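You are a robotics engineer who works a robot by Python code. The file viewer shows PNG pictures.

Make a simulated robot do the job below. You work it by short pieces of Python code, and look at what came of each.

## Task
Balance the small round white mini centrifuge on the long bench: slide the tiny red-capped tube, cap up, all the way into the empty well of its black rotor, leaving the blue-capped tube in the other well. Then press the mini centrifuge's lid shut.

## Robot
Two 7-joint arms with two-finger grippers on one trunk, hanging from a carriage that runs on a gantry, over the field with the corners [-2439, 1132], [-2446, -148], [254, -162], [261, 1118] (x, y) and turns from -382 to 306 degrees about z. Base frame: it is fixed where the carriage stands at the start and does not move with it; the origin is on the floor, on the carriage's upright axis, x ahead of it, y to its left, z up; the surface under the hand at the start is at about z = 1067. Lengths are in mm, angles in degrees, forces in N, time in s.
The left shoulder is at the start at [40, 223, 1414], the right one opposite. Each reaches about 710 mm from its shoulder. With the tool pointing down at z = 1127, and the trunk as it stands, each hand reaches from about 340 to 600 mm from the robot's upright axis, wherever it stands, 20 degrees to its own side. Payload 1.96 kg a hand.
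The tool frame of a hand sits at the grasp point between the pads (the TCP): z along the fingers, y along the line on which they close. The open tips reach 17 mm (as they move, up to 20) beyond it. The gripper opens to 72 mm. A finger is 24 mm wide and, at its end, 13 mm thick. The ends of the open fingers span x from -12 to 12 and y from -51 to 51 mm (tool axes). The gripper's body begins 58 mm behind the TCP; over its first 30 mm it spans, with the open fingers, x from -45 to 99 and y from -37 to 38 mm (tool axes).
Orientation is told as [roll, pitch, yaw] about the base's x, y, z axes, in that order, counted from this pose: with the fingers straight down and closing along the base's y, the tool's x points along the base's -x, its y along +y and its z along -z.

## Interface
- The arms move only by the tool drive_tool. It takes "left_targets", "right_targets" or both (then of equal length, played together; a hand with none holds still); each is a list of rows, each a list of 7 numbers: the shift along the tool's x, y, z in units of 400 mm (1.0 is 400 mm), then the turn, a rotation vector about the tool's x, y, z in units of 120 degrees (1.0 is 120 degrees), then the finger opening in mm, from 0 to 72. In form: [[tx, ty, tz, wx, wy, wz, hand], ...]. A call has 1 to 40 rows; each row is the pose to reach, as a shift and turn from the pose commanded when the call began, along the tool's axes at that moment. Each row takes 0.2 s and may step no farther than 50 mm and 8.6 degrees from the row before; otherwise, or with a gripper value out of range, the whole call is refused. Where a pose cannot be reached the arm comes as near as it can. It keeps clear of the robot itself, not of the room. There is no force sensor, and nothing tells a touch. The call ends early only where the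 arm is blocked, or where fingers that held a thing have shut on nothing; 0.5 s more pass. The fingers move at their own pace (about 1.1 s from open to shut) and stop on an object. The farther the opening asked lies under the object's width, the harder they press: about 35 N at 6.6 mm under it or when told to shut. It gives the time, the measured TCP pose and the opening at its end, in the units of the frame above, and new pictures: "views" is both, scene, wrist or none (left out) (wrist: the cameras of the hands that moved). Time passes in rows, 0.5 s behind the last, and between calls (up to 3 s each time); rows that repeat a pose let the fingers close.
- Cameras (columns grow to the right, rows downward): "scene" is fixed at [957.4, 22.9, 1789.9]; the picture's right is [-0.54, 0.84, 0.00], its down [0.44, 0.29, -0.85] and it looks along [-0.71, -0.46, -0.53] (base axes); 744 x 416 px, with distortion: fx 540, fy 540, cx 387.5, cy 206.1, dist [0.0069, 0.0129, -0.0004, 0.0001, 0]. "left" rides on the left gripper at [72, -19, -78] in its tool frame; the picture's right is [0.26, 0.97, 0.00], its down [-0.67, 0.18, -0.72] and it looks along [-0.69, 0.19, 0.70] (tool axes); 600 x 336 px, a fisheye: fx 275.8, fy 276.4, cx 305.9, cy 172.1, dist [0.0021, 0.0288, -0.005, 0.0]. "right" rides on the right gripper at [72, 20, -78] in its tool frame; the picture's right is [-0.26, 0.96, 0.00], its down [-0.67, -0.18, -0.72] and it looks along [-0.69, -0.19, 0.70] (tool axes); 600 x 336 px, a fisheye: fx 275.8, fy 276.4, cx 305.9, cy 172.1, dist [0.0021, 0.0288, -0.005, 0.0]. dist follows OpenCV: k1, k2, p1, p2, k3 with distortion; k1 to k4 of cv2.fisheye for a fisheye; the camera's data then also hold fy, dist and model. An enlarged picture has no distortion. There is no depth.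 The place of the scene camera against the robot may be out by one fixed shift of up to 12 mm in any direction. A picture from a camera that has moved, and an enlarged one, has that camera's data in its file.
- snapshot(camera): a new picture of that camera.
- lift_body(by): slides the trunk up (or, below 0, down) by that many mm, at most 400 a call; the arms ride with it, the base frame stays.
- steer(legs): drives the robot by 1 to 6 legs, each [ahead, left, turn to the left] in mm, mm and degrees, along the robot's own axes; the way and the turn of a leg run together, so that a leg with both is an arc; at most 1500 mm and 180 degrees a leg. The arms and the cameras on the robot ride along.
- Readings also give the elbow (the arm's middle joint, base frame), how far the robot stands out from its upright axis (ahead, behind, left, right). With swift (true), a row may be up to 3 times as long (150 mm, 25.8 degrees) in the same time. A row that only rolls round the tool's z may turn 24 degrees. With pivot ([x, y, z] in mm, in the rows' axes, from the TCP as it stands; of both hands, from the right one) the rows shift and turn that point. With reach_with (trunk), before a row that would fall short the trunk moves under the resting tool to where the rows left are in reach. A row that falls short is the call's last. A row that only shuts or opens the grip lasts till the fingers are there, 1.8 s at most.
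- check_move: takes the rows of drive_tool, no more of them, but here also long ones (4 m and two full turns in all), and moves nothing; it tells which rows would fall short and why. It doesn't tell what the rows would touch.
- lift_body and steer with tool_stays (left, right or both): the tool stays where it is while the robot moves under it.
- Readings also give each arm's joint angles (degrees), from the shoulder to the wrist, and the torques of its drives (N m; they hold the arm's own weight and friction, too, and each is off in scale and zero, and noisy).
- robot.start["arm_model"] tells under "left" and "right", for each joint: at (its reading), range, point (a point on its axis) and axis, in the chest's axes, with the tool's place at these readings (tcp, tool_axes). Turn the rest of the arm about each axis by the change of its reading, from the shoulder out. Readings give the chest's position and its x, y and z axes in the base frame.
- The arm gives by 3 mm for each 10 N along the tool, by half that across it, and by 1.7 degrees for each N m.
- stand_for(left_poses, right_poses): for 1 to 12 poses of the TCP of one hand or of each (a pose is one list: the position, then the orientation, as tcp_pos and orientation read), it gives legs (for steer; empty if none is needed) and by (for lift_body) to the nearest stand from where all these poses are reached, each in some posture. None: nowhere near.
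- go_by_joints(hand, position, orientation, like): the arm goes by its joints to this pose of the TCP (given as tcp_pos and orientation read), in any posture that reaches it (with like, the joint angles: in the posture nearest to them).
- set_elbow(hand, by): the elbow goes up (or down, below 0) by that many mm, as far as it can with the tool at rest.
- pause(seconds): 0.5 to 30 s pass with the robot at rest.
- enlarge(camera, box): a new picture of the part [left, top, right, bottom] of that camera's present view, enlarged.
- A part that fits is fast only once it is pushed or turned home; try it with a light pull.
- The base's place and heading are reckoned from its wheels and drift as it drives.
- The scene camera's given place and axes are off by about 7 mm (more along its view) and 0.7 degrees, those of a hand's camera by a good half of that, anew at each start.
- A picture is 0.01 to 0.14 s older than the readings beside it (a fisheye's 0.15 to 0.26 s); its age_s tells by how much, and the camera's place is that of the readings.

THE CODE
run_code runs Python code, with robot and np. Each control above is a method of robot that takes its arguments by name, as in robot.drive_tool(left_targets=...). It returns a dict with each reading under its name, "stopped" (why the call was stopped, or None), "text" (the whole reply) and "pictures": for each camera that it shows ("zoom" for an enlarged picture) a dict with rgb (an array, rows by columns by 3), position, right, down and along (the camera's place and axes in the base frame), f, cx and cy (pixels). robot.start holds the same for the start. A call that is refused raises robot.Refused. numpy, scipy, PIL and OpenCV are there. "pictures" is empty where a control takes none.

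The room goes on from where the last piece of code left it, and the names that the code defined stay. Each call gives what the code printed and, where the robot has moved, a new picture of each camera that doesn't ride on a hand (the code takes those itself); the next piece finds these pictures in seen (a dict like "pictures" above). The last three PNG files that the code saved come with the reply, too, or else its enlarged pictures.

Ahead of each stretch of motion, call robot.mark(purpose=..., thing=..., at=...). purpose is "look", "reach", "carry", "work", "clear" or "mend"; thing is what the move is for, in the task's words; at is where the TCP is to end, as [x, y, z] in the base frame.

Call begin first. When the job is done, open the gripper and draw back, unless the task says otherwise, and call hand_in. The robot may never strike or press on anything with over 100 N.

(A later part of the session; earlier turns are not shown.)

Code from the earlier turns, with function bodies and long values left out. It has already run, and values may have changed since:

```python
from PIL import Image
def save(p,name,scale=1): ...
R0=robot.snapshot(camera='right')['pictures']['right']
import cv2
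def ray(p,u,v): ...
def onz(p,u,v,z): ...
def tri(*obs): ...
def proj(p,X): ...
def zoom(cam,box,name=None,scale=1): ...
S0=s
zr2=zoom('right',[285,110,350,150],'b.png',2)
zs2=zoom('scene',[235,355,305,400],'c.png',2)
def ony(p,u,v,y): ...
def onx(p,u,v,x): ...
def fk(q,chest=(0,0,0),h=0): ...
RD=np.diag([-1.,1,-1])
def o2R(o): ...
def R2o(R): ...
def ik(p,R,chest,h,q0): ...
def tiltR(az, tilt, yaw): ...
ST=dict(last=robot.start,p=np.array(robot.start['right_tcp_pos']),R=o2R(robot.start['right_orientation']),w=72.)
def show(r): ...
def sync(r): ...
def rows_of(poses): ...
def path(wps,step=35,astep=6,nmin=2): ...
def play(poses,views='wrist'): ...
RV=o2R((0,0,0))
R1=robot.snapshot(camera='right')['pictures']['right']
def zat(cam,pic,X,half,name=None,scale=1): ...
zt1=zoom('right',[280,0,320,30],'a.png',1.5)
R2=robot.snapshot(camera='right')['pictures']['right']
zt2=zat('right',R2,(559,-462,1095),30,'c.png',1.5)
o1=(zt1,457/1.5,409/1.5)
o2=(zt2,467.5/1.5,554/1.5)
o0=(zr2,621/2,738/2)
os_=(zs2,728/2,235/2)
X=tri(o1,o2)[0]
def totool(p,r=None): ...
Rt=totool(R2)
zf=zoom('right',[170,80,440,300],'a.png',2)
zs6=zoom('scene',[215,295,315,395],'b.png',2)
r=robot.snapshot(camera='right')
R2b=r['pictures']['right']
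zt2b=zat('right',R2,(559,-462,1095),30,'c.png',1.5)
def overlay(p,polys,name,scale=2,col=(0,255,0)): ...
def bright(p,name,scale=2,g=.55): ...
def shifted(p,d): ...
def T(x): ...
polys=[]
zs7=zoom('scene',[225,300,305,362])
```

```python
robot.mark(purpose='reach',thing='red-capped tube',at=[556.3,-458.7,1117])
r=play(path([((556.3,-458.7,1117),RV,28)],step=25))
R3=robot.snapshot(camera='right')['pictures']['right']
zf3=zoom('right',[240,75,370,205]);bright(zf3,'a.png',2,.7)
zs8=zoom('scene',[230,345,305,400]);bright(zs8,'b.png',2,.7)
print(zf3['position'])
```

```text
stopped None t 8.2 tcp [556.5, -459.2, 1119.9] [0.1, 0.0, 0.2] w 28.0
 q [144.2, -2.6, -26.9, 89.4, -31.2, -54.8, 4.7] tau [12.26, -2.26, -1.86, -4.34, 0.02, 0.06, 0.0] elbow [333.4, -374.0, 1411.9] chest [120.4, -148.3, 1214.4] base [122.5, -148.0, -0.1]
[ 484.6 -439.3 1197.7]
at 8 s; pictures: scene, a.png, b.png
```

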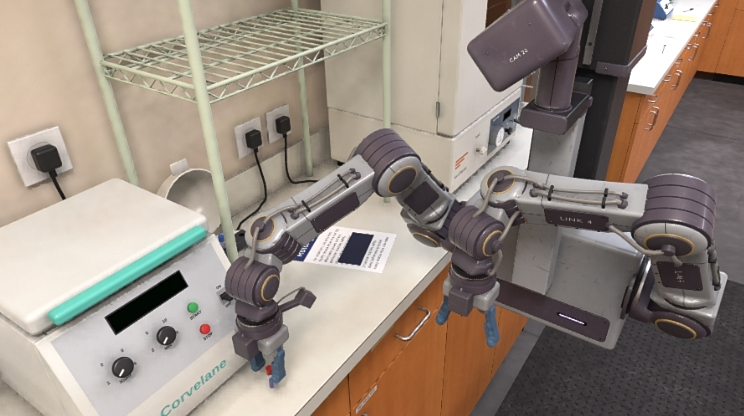

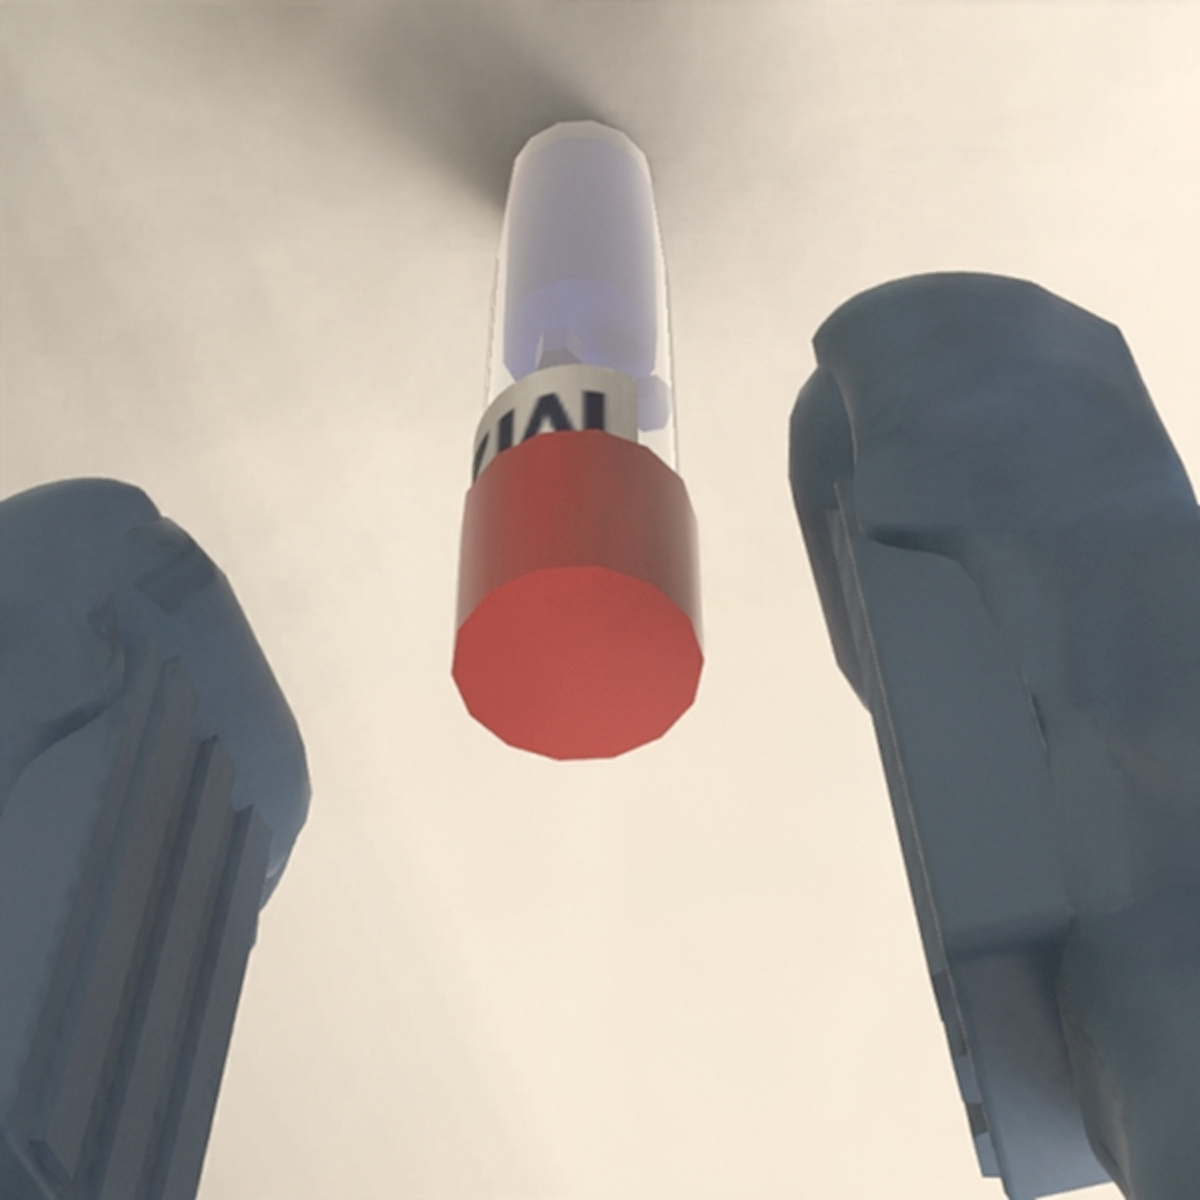

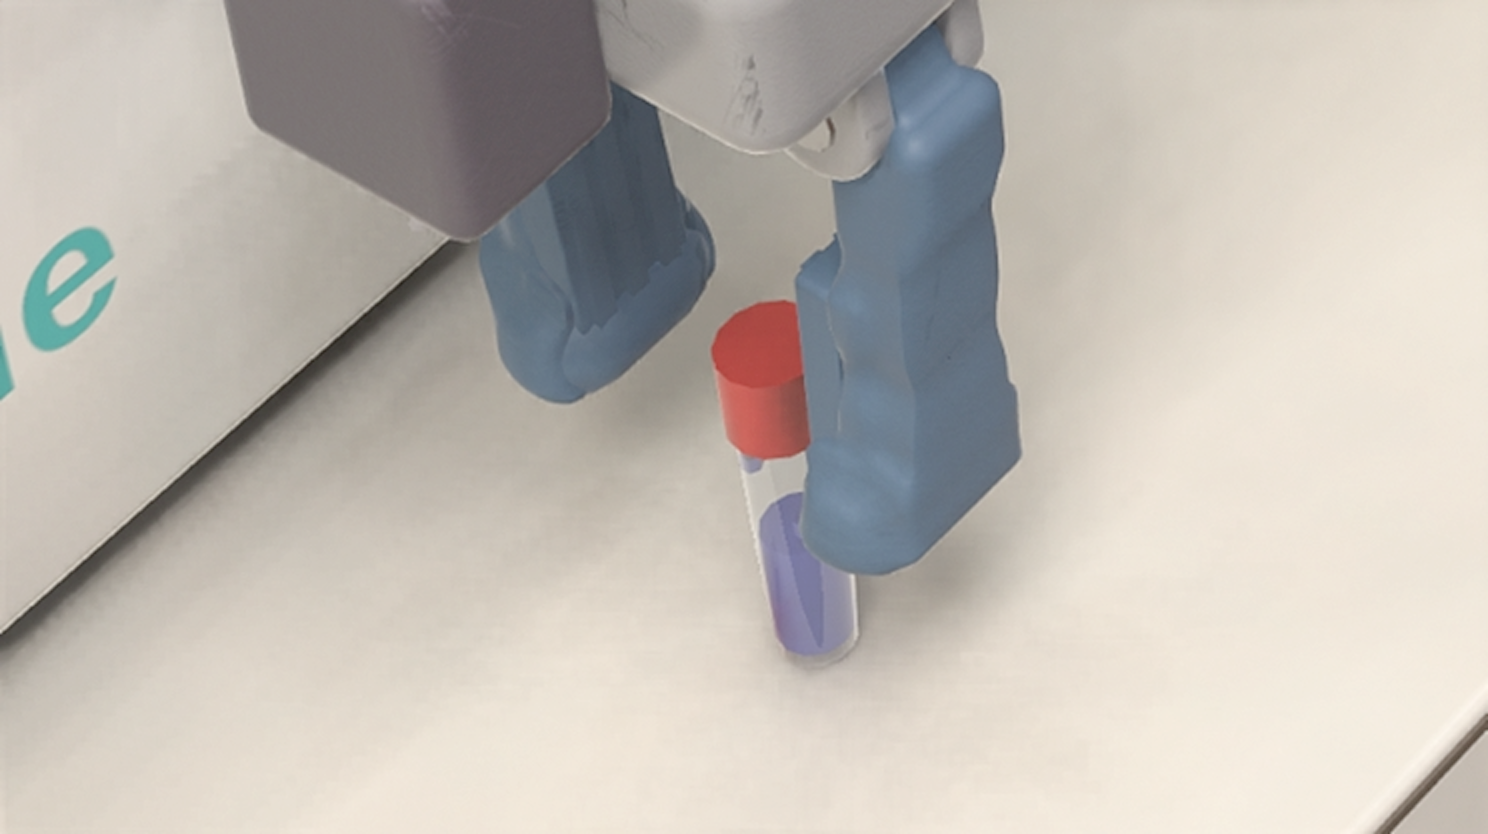

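```python
CR=RD.T@np.array([0.2638,0.9645,0.0]);CA=RD.T@np.array([0.6899,-0.1887,-0.6988]);CR/=np.linalg.norm(CR);CA-=CR*(CA@CR);CA/=np.linalg.norm(CA);CD=np.cross(CA,CR)
CP=np.array([72,22.2,-78.])
def intool(p):
    q=dict(p);q.update(position=CP,right=CR,down=CD,along=CA);return q
def atpose(p,t,R):
    q=dict(p);q.update(position=np.array(t)+R@CP,right=R@CR,down=R@CD,along=R@CA);return q
def circ(P):
    P=np.array(P)[:,:2];A=np.c_[2*P,np.ones(len(P))];c=np.linalg.lstsq(A,(P**2).sum(1),rcond=None)[0]
    r=np.sqrt(c[2]+c[0]**2+c[1]**2);return c[:2],r,np.abs(np.linalg.norm(P-c[:2],axis=1)-r).max()
q3=intool(zf3)
vert=[(452,671),(460,626),(494,589),(543,568),(597,567),(648,584),(686,617),(703,660),(694,703),(660,738),(612,758),(558,760),(507,745),(468,712)]
for z in(5,7,9,11):
    c,r_,e=circ([onz(q3,u/2,v/2,z) for u,v in vert]);print(z,c,round(2*r_,2),round(e,2))
q2=intool(zt2)
vert2=[(342,567),(349,511),(381,463),(431,436),(487,432),(540,453),(578,494),(592,546),(584,600),(553,645),(505,671),(450,677),(398,657),(359,618)]
for z in(77,79,81,83):
    c,r_,e=circ([onz(q2,u/1.5,v/1.5,z) for u,v in vert2]);print(z,c,round(2*r_,2),round(e,2))
vs=[(658,241),(665,216),(685,195),(714,183),(746,181),(775,189),(794,207),(798,231),(791,255),(770,274),(741,287),(710,288),(683,279),(664,262)]
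print('scene cap',circ([onz(zs2,u/2,v/2,1111) for u,v in vs]))
print('pad corners',onx(q3,160/2,517/2,10),onx(q3,818/2,368/2,10))
qf=intool(zf);print('pad ends',onx(qf,320/2,617/2,7),onx(qf,787/2,527/2,7),onx(qf,384/2,707/2,-7),onx(qf,807/2,634/2,-7))
```

```text
5 [5.  2.4] 11.42 0.08
7 [3.3 1.9] 11.69 0.08
9 [1.7 1.5] 11.97 0.08
11 [0.1 1. ] 12.24 0.08
77 [4.9 2.1] 11.9 0.05
79 [4.1 1.9] 12.05 0.05
81 [3.2 1.6] 12.2 0.05
83 [2.3 1.4] 12.36 0.05
scene cap (array([ 558.4, -461.7]), np.float64(6.049449962388414), np.float64(0.26306002100814574))
pad corners [ 10.  -17.3  16.7] [10.  15.3 16.5]
pad ends [  7.  -22.4 -18.5] [  7.   20.2 -17.9] [ -7.  -22.2 -19.2] [ -7.   20.  -18.7]
at 8 s; pictures: none, as the robot has not moved
```

```python
CP=np.array([72,23.2,-78.])
pg=ST['p']+[-1,2.1,-3.5]
robot.mark(purpose='reach',thing='red-capped tube',at=[float(x) for x in pg])
r=play([(pg,RV,24),(pg,RV,18),(pg,RV,7)])
zf4=zoom('right',[240,75,370,205]);bright(zf4,'a.png',2,.7)
zs9=zoom('scene',[230,345,305,400]);bright(zs9,'b.png',2,.7)
print(zf4['position'])
```

```text
stopped None t 9.5 tcp [556.2, -456.5, 1115.4] [0.1, 0.0, 0.2] w 12.0
 q [143.9, -2.9, -26.8, 89.9, -31.0, -54.0, 4.7] tau [12.67, -1.69, -1.83, -4.57, 0.0, 0.01, 0.02] elbow [334.1, -369.1, 1409.2] chest [120.4, -148.3, 1214.4] base [122.5, -148.0, -0.1]
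[ 483.5 -438.  1194.2]
at 10 s; pictures: scene, a.png, b.png
```

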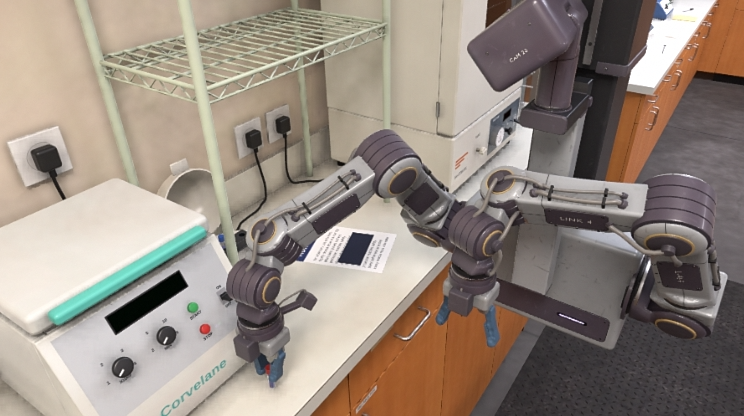

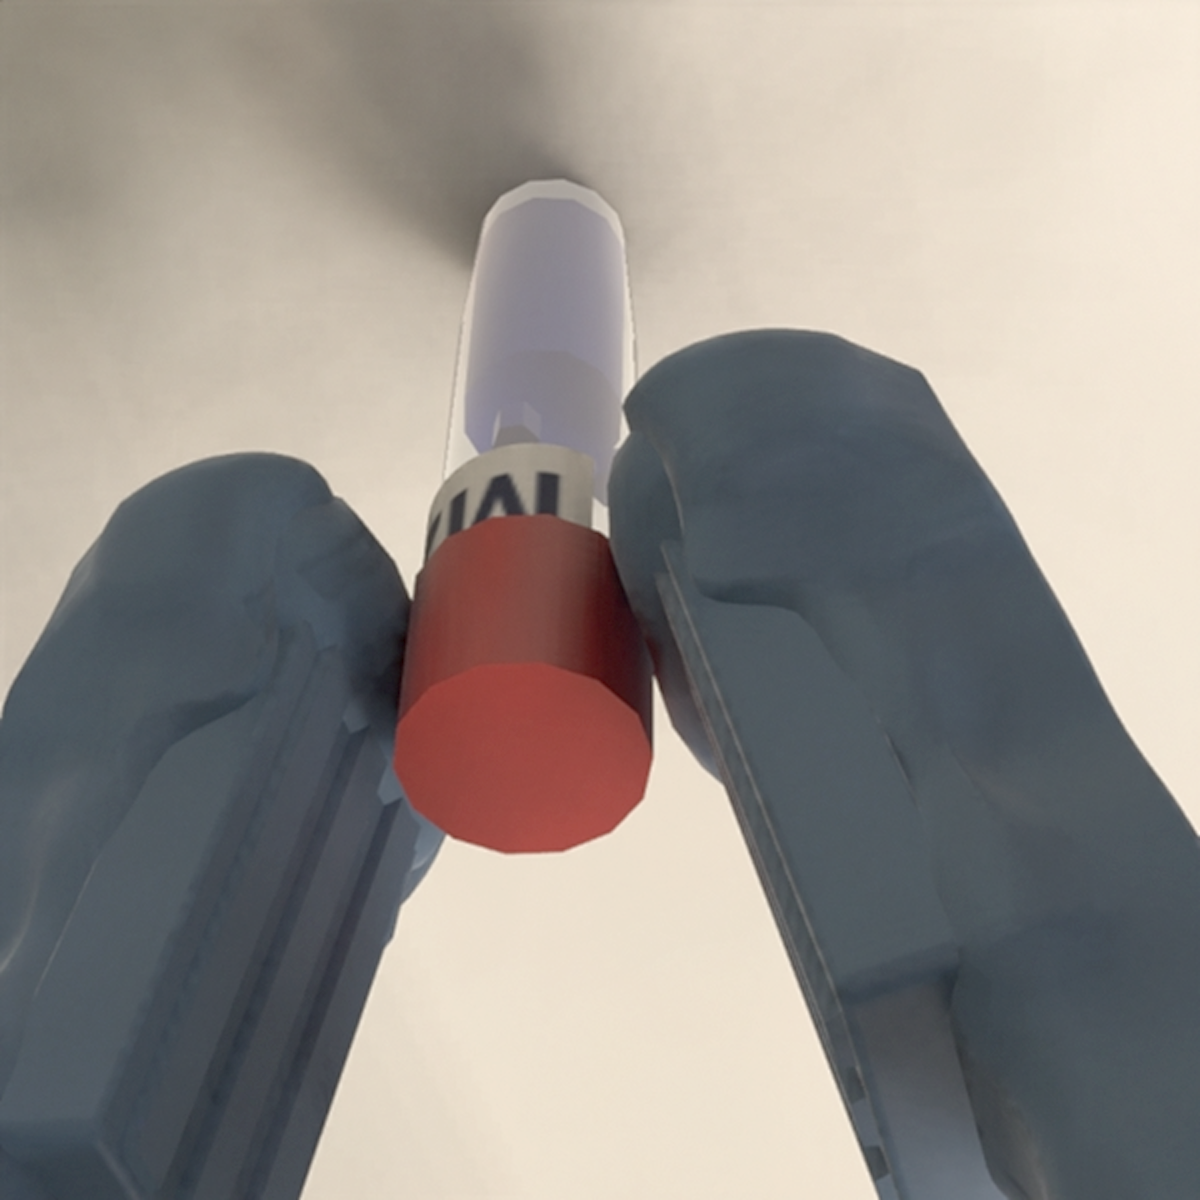

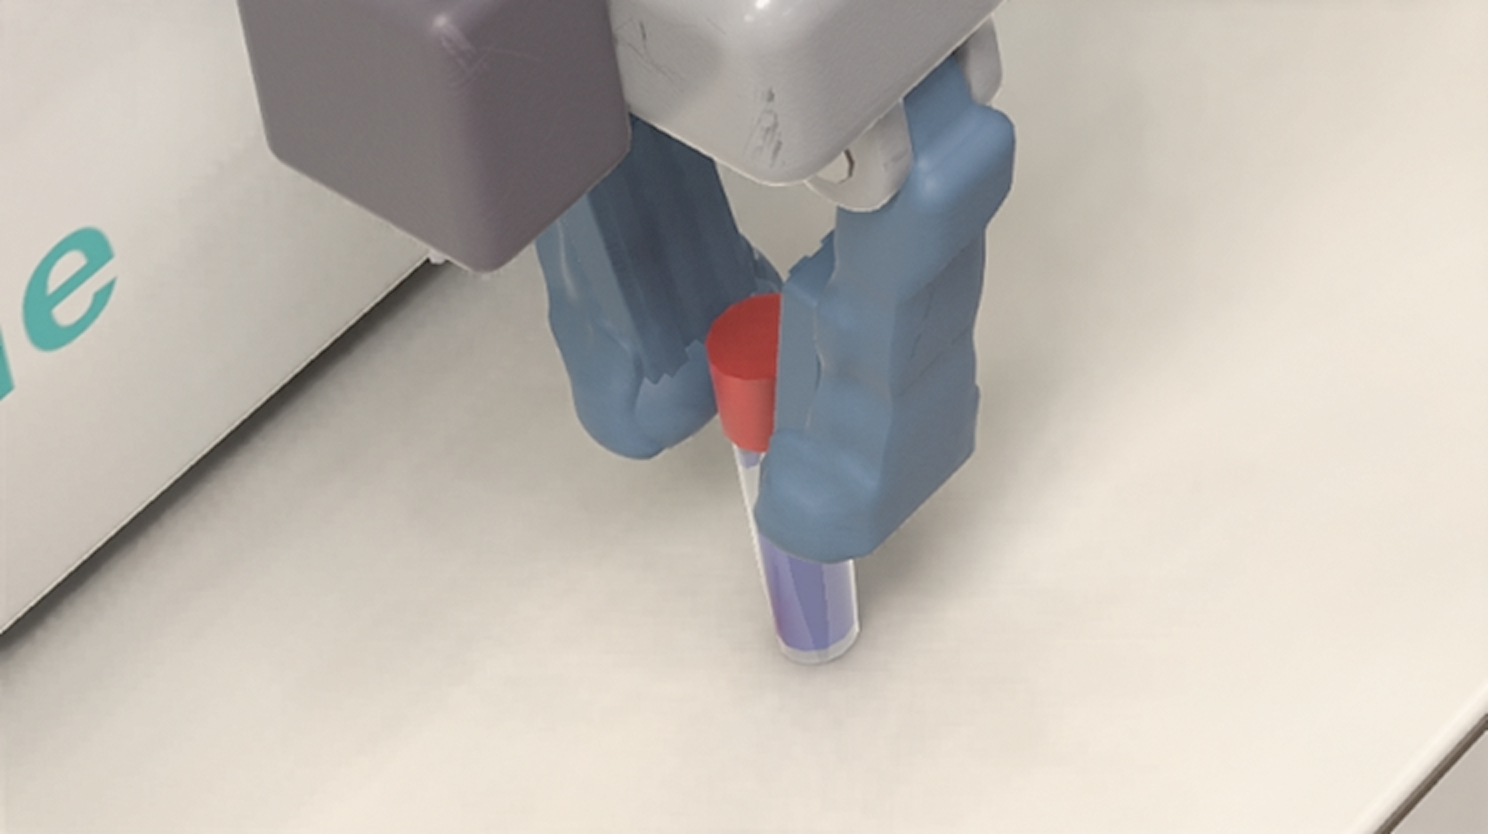

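```python
def sim(poses,every=1,pr=True):
    r=ST['last'];q=np.array(r['right_joint angles']);ch=r['chest position'];h=r['robot x, y, heading'][2];out=[]
    for i,(p,R,w) in enumerate(poses):
        q,e=ik(np.array(p),R,ch,h,q);pts=fk(q,ch,h)[2]
        seg=np.vstack([np.linspace(pts[3],pts[4],12),np.linspace(pts[4],pts[5],5),np.linspace(pts[5],p-58*R[:,2],6)])
        dsh=np.hypot(np.maximum(seg[:,1]+622,0),1485-seg[:,2]).min()
        dpo=np.hypot(seg[:,0]-455,seg[:,1]+628).min()-11
        out.append((q,pts))
        if pr and i%every==0: print(i,np.array(p),q,round(e,1),'el',pts[3],'shelf %.0f post %.0f'%(dsh,dpo))
    return out
pc=path([((545,-456,1140),RV,7),((490,-462,1172),RV,7),((400,-505,1190),RV,7),((345,-590,1200),RV,7),((335,-690,1203),RV,7)],step=40)
sim(pc)
print(robot.check_move(right_targets=rows_of(pc))['text'])
```

```text
0 [ 549.3 -456.  1132.4] [146.7  -3.3 -27.2  90.9 -31.5 -55.9   5.1] 0.0 el [ 323.7 -369.1 1419. ] shelf 214 post 160
1 [ 527.6 -457.1 1155.2] [152.4  -4.9 -28.9  95.6 -32.7 -57.5   4. ] 0.0 el [ 302.2 -362.4 1434.3] shelf 200 post 157
2 [ 491.6 -461.7 1171.5] [159.2  -8.  -32.5 103.9 -33.9 -57.5   0.6] 0.0 el [ 274.3 -350.  1449.3] shelf 190 post 155
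3 [ 456.6 -471.9 1180.2] [164.2 -10.7 -37.1 111.2 -34.6 -57.4  -4.6] 0.0 el [ 251.7 -339.3 1457.8] shelf 181 post 145
4 [ 421.6 -489.7 1186.3] [167.8 -12.8 -43.4 117.2 -34.5 -57.7 -11.9] 0.0 el [ 234.4 -332.1 1462.6] shelf 170 post 131
5 [ 393.2 -511.  1191.3] [169.4 -13.5 -49.9 120.3 -33.7 -58.6 -19.6] 0.0 el [ 225.3 -331.  1465. ] shelf 156 post 121
6 [ 368.  -540.3 1195.7] [169.2 -12.2 -57.3 120.7 -32.4 -59.7 -28.2] 0.0 el [ 223.3 -338.8 1466.6] shelf 137 post 113
7 [ 349.3 -574.9 1199.1] [167.8  -8.6 -64.  117.9 -31.1 -60.7 -35.7] 0.0 el [ 227.  -357.1 1467.4] shelf 114 post 107
8 [ 341.6 -609.8 1201. ] [166.2  -3.  -67.9 112.4 -30.5 -61.7 -40. ] 0.0 el [ 232.6 -383.3 1465.9] shelf 94 post 104
9 [ 337.  -646.7 1202.3] [164.8   3.7 -70.6 105.  -30.1 -63.2 -42.8] 0.0 el [ 236.4 -413.9 1461.4] shelf 80 post 108
10 [ 335.2 -676.  1202.9] [164.1   9.3 -71.7  98.3 -29.8 -64.9 -44.2] 0.0 el [ 237.5 -439.4 1455.2] shelf 75 post 118
11 [ 335. -690. 1203.] [163.8  12.2 -71.9  94.7 -29.7 -65.9 -44.6] 0.0 el [ 237.5 -452.  1451.3] shelf 73 post 124
every row is in reach
at 10 s; pictures: scene
```

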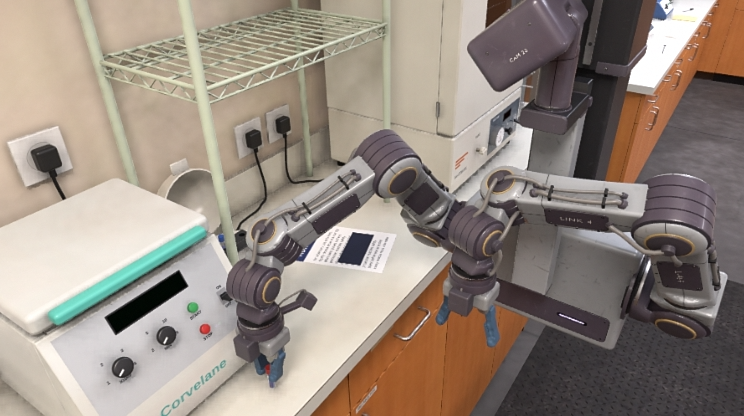

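```python
r=ST['last'];_,_,pts=fk(np.array(r['right_joint angles']),r['chest position'],r['robot x, y, heading'][2])
za=zoom('scene',[170,150,420,350])
def ball(c,rad,p):
    d=c-p['position'];d/=np.linalg.norm(d);a=np.cross(d,[0,0,1]);a/=np.linalg.norm(a);b=np.cross(d,a)
    return [c+rad*(a*np.cos(t)+b*np.sin(t)) for t in np.linspace(0,2*np.pi,40)]
overlay(shifted(za,6*S0['right']),[pts[1:]]+[ball(pts[i],50,za) for i in(3,4,5)],'a.png')
print(pts)
```

```text
[[ 160.1 -306.3 1214.4]
 [ 160.  -371.1 1214.4]
 [ 206.1 -367.2 1277.5]
 [ 333.7 -370.7 1410.6]
 [ 499.9 -461.4 1329.8]
 [ 555.8 -456.4 1288.9]
 [ 555.7 -456.3 1233.9]]
at 10 s; pictures: a.png
```

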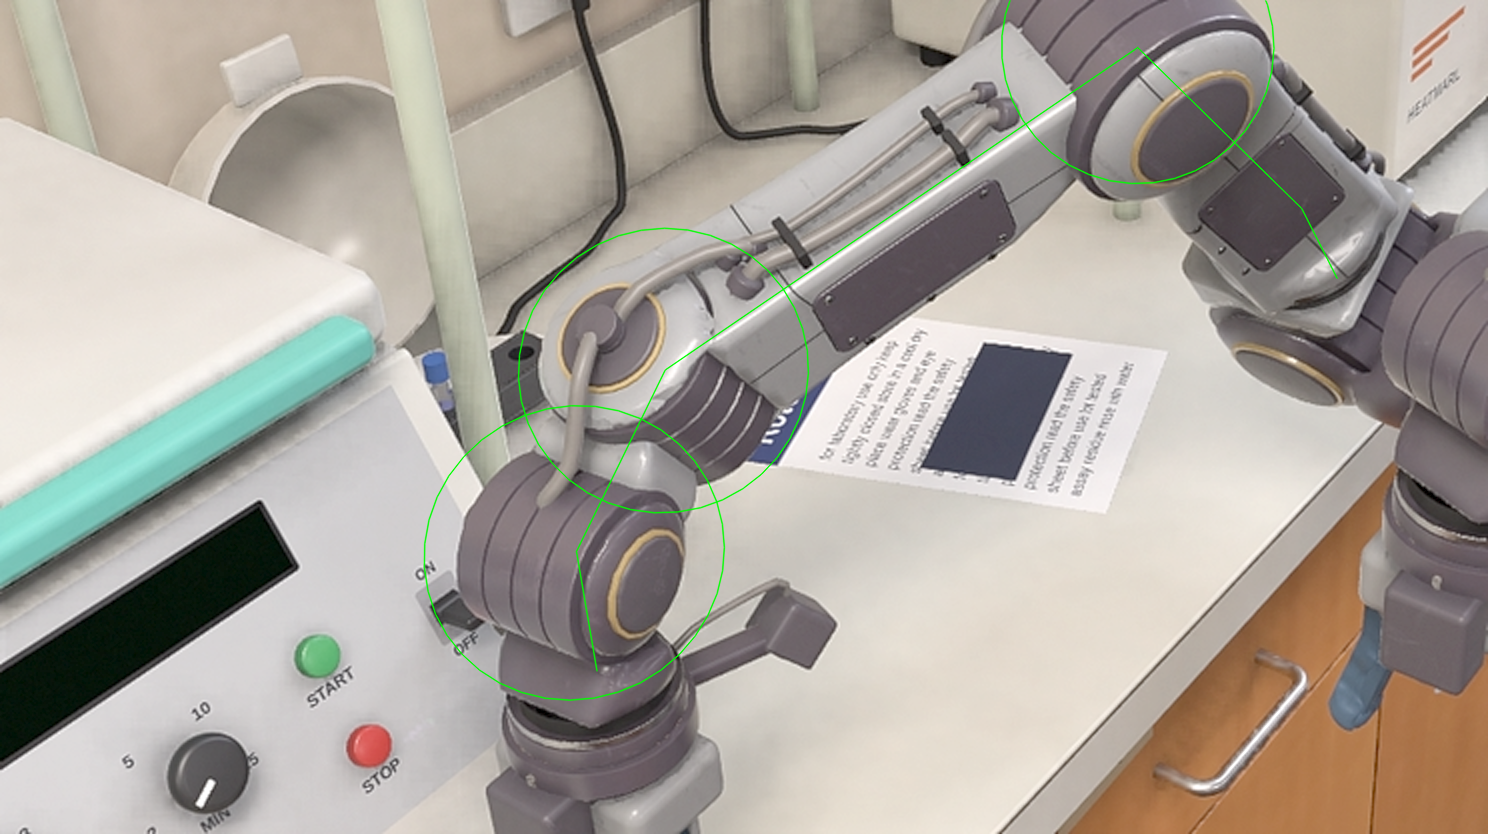

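```python
robot.mark(purpose='carry',thing='red-capped tube',at=[338,-742,1170])
pc=path([((545,-456,1140),RV,7),((490,-462,1170),RV,7),((400,-505,1187),RV,7),((345,-590,1196),RV,7),((335,-685,1200),RV,7)],step=40)
r=play(pc);r5=r;c5=ST['p'].copy()
R5=robot.snapshot(camera='right')['pictures']['right'];save(R5,'a.png',2)
zw5=zat('right',R5,(352,-742,1137),60);bright(zw5,'b.png',2,.6)
zs10=zoom('scene',[210,180,310,270]);bright(zs10,'c.png',2,.7)
print(R5['position'])
```

```text
stopped None t 12.6 tcp [334.4, -684.3, 1200.2] [0.1, 0.0, 0.2] w 12.0
 q [159.7, 11.2, -77.1, 94.6, -42.3, -63.8, -38.0] tau [5.34, -8.4, -2.0, -4.64, 0.03, 0.05, 0.01] elbow [254.0, -447.0, 1445.5] chest [120.4, -148.3, 1214.4] base [122.5, -148.0, -0.1]
[ 264.  -666.  1279.4]
at 13 s; pictures: scene, a.png, b.png, c.png
```

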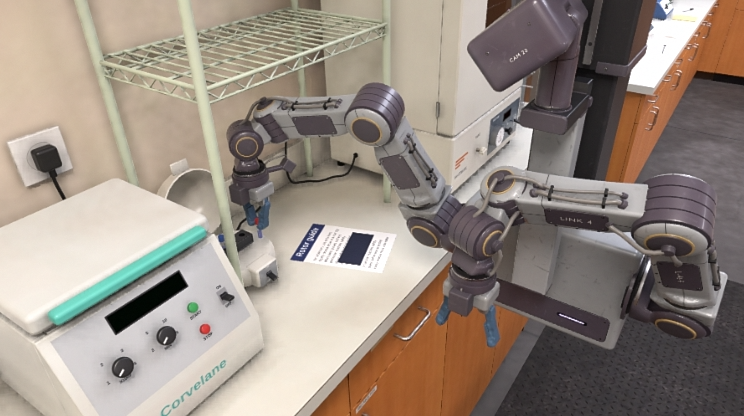

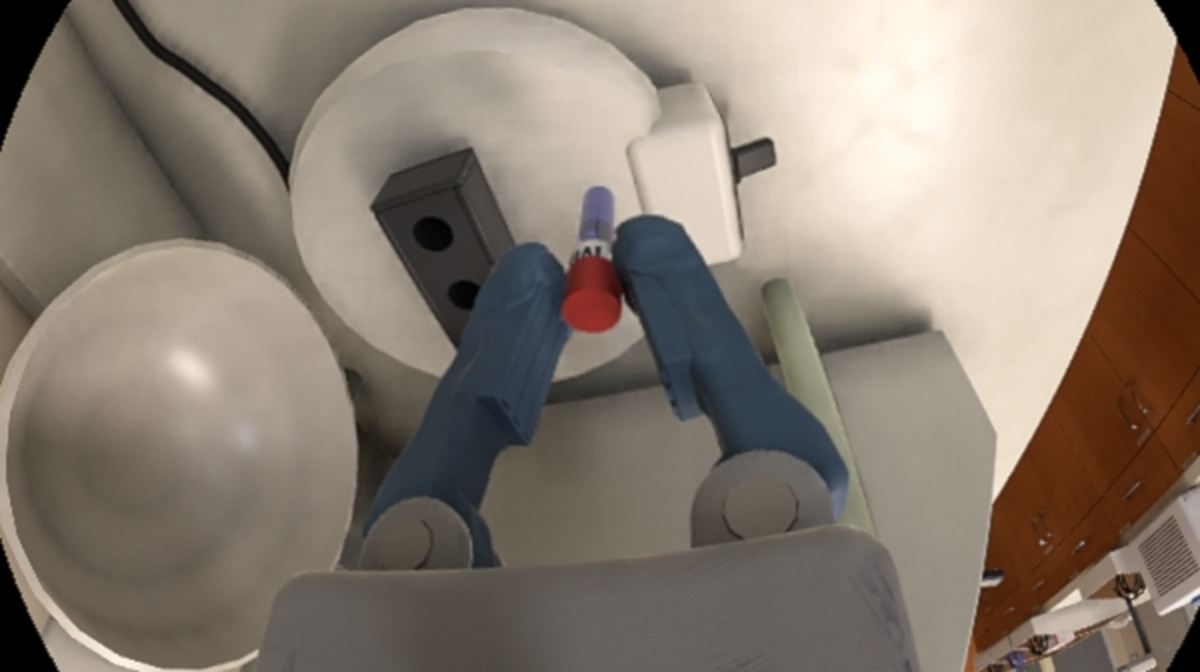

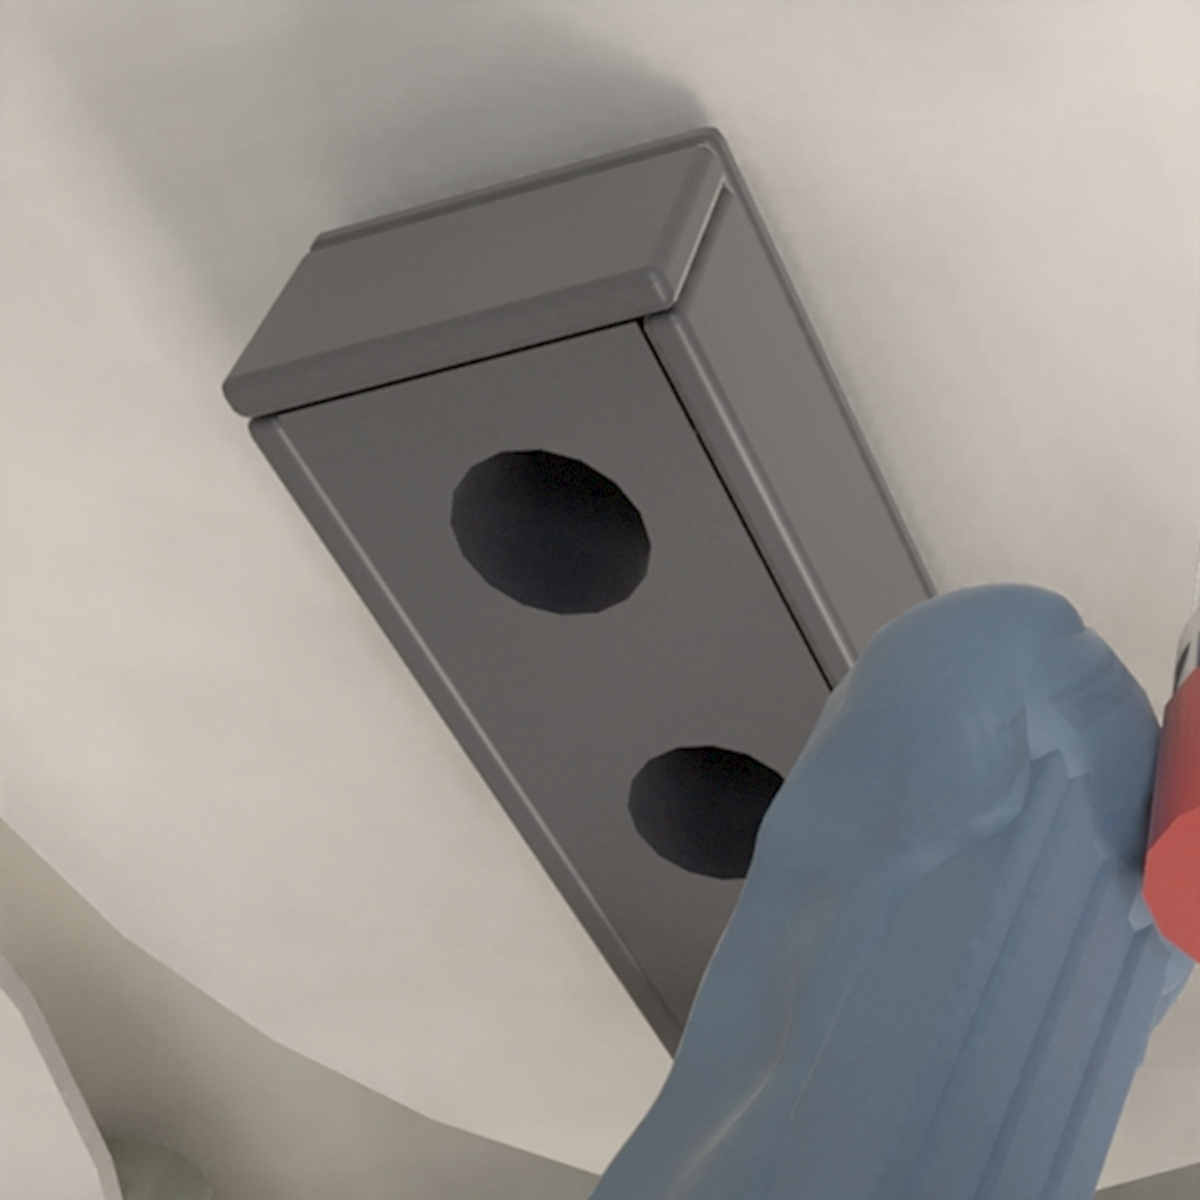

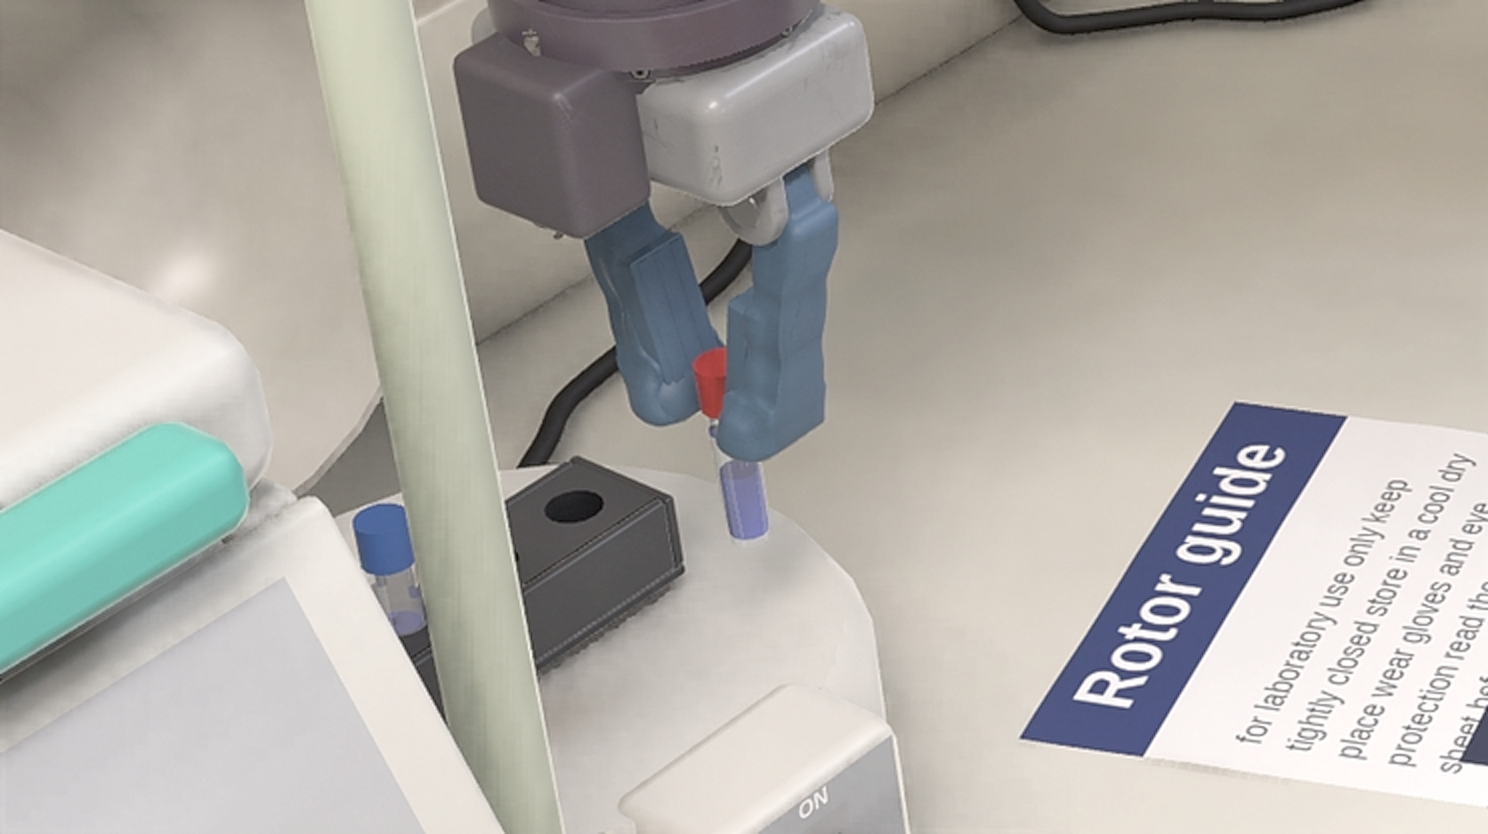

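```python
zf5=zoom('right',[255,85,340,170]);bright(zf5,'a.png',2,.8)
zl5=zoom('right',[0,110,190,336]);bright(zl5,'b.png',2,.8)
zs11=zoom('scene',[225,212,285,250]);bright(zs11,'c.png',2,1.0)
zb5=zoom('right',[135,0,400,200])
q=intool(zw5)
vw=[(451,529),(453,494),(471,466),(500,452),(537,450),(577,459),(614,481),(640,511),(651,545),(647,577),(629,599),(599,612),(564,613),(526,604),(491,586),(465,561)]
for z in(58,60,62,64,66):
    c,r_,e=circ([onz(q,u/2,v/2,z) for u,v in vw]);print(z,c,round(2*r_,2),round(e,2),T((*c,z)))
print(zl5['f'],zl5['cx'],zl5['cy'],zl5['along'])
```

```text
58 [ -1.8 -53.5] 13.33 0.13 [ 336.8 -738.5 1142. ]
60 [ -2.9 -54.6] 13.52 0.13 [ 337.9 -739.6 1140. ]
62 [ -4.  -55.7] 13.72 0.14 [ 339.  -740.7 1138. ]
64 [ -5.1 -56.9] 13.92 0.14 [ 340.1 -741.9 1136. ]
66 [ -6.2 -58. ] 14.11 0.14 [ 341.2 -743.  1134. ]
237.3 508.8 90.8 [ 0.7 -0.2 -0.7]
at 13 s; pictures: a.png, b.png, c.png
```

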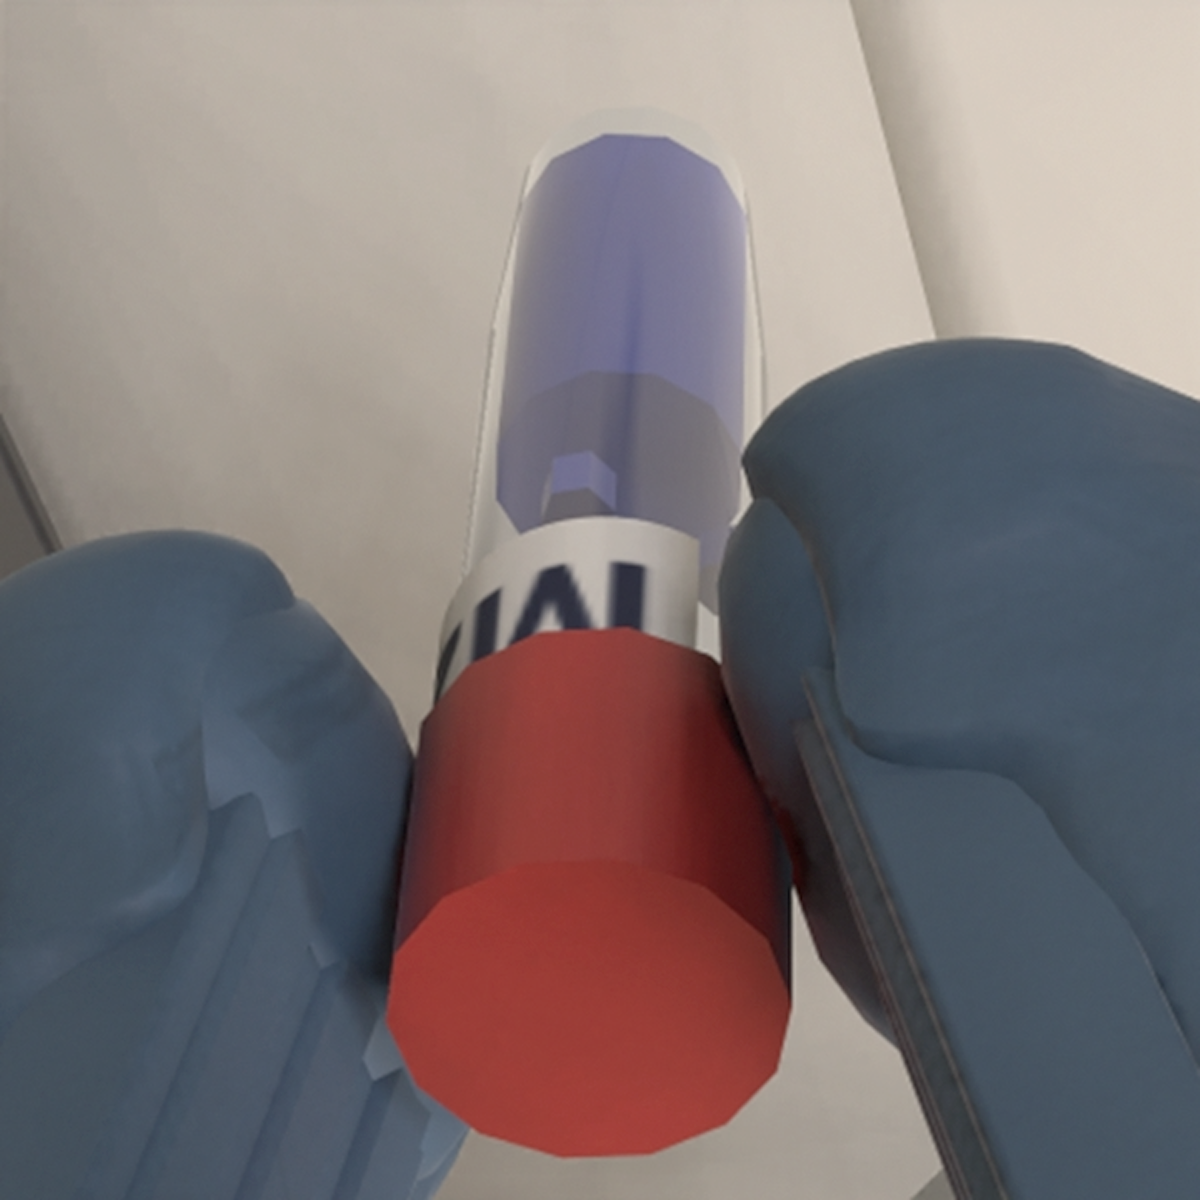

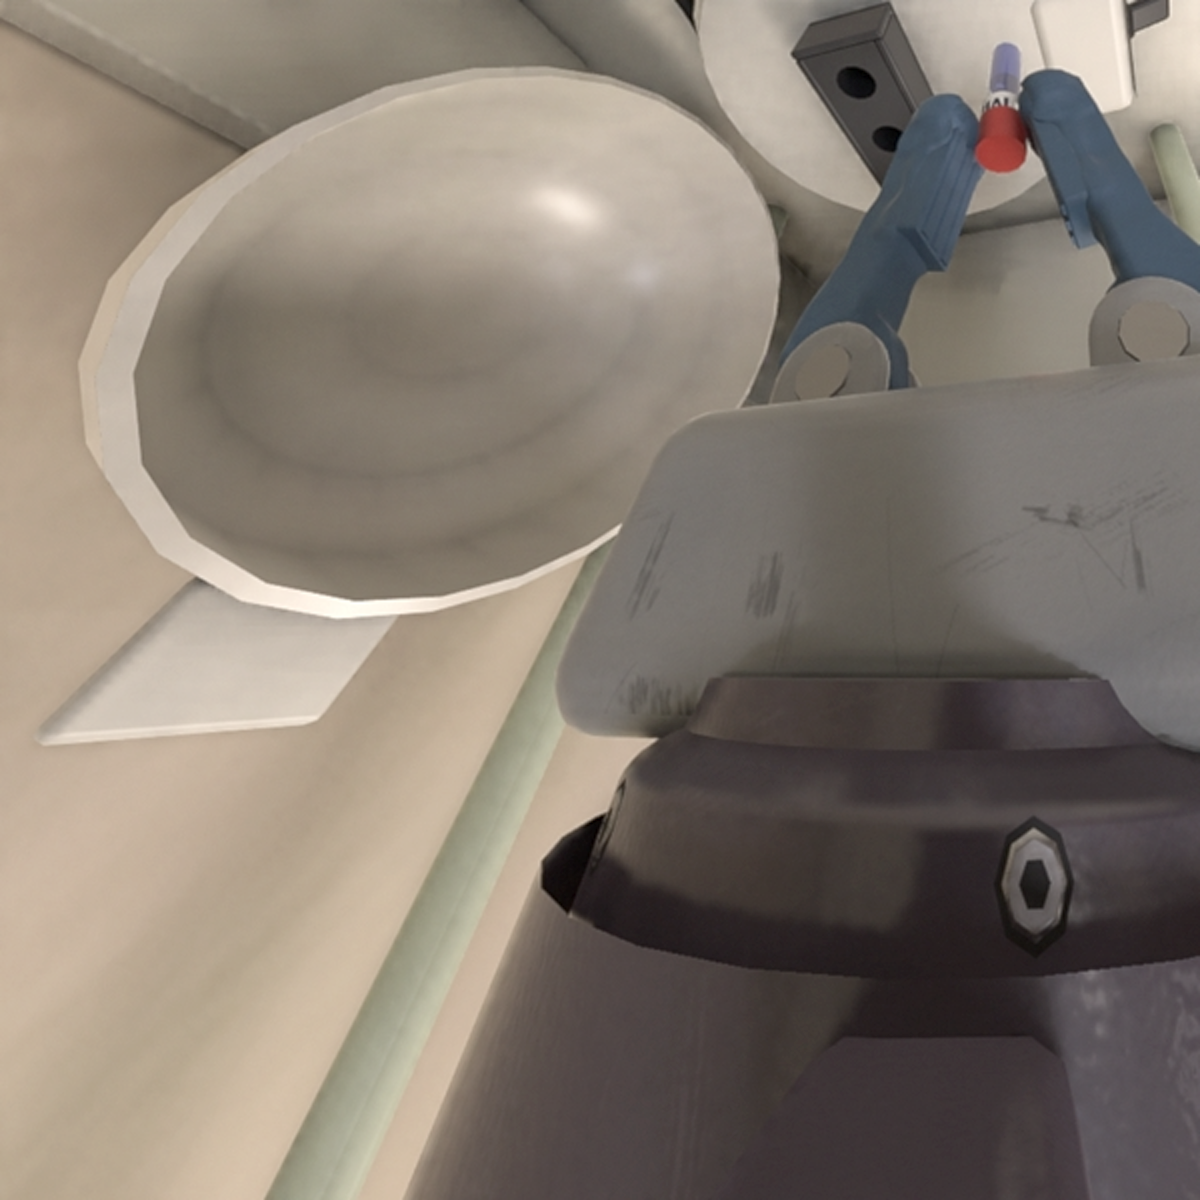

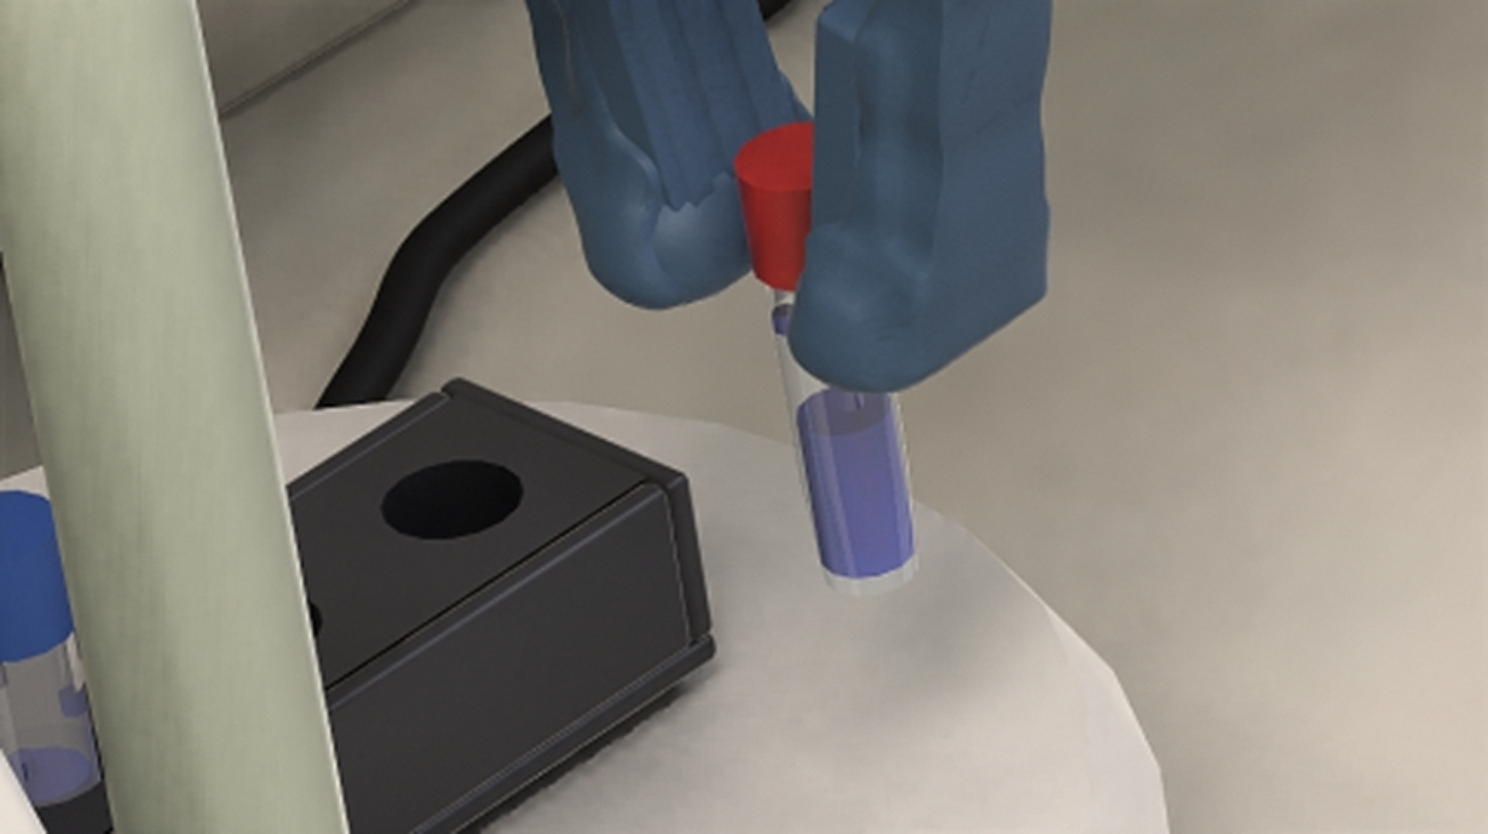

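```python
q5=intool(zf5)
vt=[(389,1016),(394,958),(434,905),(502,869),(585,858),(770,940),(791,1008),(777,1072),(726,1124),(649,1155),(562,1157),(478,1132),(418,1082)]
for z in(4,5,6,7):
    c,r_,e=circ([onz(q5,u/2,v/2,z) for u,v in vt]);print('top',z,c,round(2*r_,2),round(e,2))
vb=[(524,203),(553,160),(606,134),(667,137),(719,167),(745,212)]
for z in(46,48,50):
    c,r_,e=circ([onz(q5,u/2,v/2,z) for u,v in vb]);print('liq bot',z,c,round(2*r_,2),round(e,2))
# same feature while standing on the bench
vb3=[(513,183),(530,155),(562,139),(600,140),(633,159),(650,188)]
print('bench liq',circ([onz(intool(zf3),u/2,v/2,52.5) for u,v in vb3]),'top',circ([onz(intool(zf3),u/2,v/2,9.6) for u,v in vert]))
ctop=T((*circ([onz(q5,u/2,v/2,5.5) for u,v in vt])[0],5.5));cbot=T((*circ([onz(q5,u/2,v/2,48.5) for u,v in vb])[0],50.3))
print(ctop,cbot)
for X,uv in((ctop,(795,157)),(cbot,(871,568))):
    o,d=ray(zs11,uv[0]/2,uv[1]/2);e=(X-o)-d*((X-o)@d);print('scene shift',e,e@S0['right'],e@S0['down'])
print('well',tri((atpose(zw5,c5,RV),553/2,534/2),(shifted(zs11,e),452.5/2,499.5/2)))
SSH=e
print('well dia scene',np.linalg.norm(onz(zs11,382/2,508/2,1137)-onz(zs11,523/2,491/2,1137)))
```

```text
top 4 [ 0.9 -0.3] 12.1 0.08
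top 5 [ 0.  -0.5] 12.25 0.09
top 6 [-0.9 -0.8] 12.4 0.09
top 7 [-1.7 -1.1] 12.54 0.09
liq bot 46 [1.7 0.6] 8.54 0.01
liq bot 48 [0.5 0.2] 8.68 0.01
liq bot 50 [-0.6 -0.1] 8.82 0.01
bench liq (array([1.5, 2.2]), np.float64(4.247915852127263), np.float64(0.03968062162030961)) top (array([1.2, 2.3]), np.float64(6.025363093021134), np.float64(0.08226762705512325))
[ 335.4 -685.7 1194.5] [ 334.7 -684.8 1149.7]
scene shift [-4.   3.   0.6] 4.684471507657887 -1.462175425086889
scene shift [-4.3  2.4  1.4] 4.400561239397085 -2.441020096564728
well (array([ 337.9, -739.2, 1139.2]), [0.7, 0.7])
well dia scene 13.160814431701164
at 13 s; pictures: none, as the robot has not moved
```

```python
r=play(path([((338,-725,1199),RV,7),((338.8,-739.5,1195),RV,7)],step=25));r6=r;c6=ST['p'].copy()
R6=robot.snapshot(camera='right')['pictures']['right']
zf6=zoom('right',[255,70,340,155]);bright(zf6,'a.png',2,.6)
zs12=zoom('scene',[215,212,275,250]);bright(zs12,'b.png',2,.7)
zl6=zoom('right',[0,110,230,336]);zb6=zoom('right',[170,0,470,220])
save(R6,'c.png',2);print(R6['position'])
```

```text
stopped None t 14.0 tcp [338.4, -739.4, 1193.2] [0.1, 0.0, 0.2] w 12.0
 q [159.5, 23.9, -74.8, 78.7, -40.2, -68.5, -38.0] tau [5.25, -9.65, -1.42, -5.23, 0.05, 0.05, 0.0] elbow [245.5, -503.1, 1425.7] chest [120.4, -148.3, 1214.4] base [122.5, -148.0, -0.1]
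[ 267.9 -719.8 1274.2]
at 14 s; pictures: scene, a.png, b.png, c.png
```

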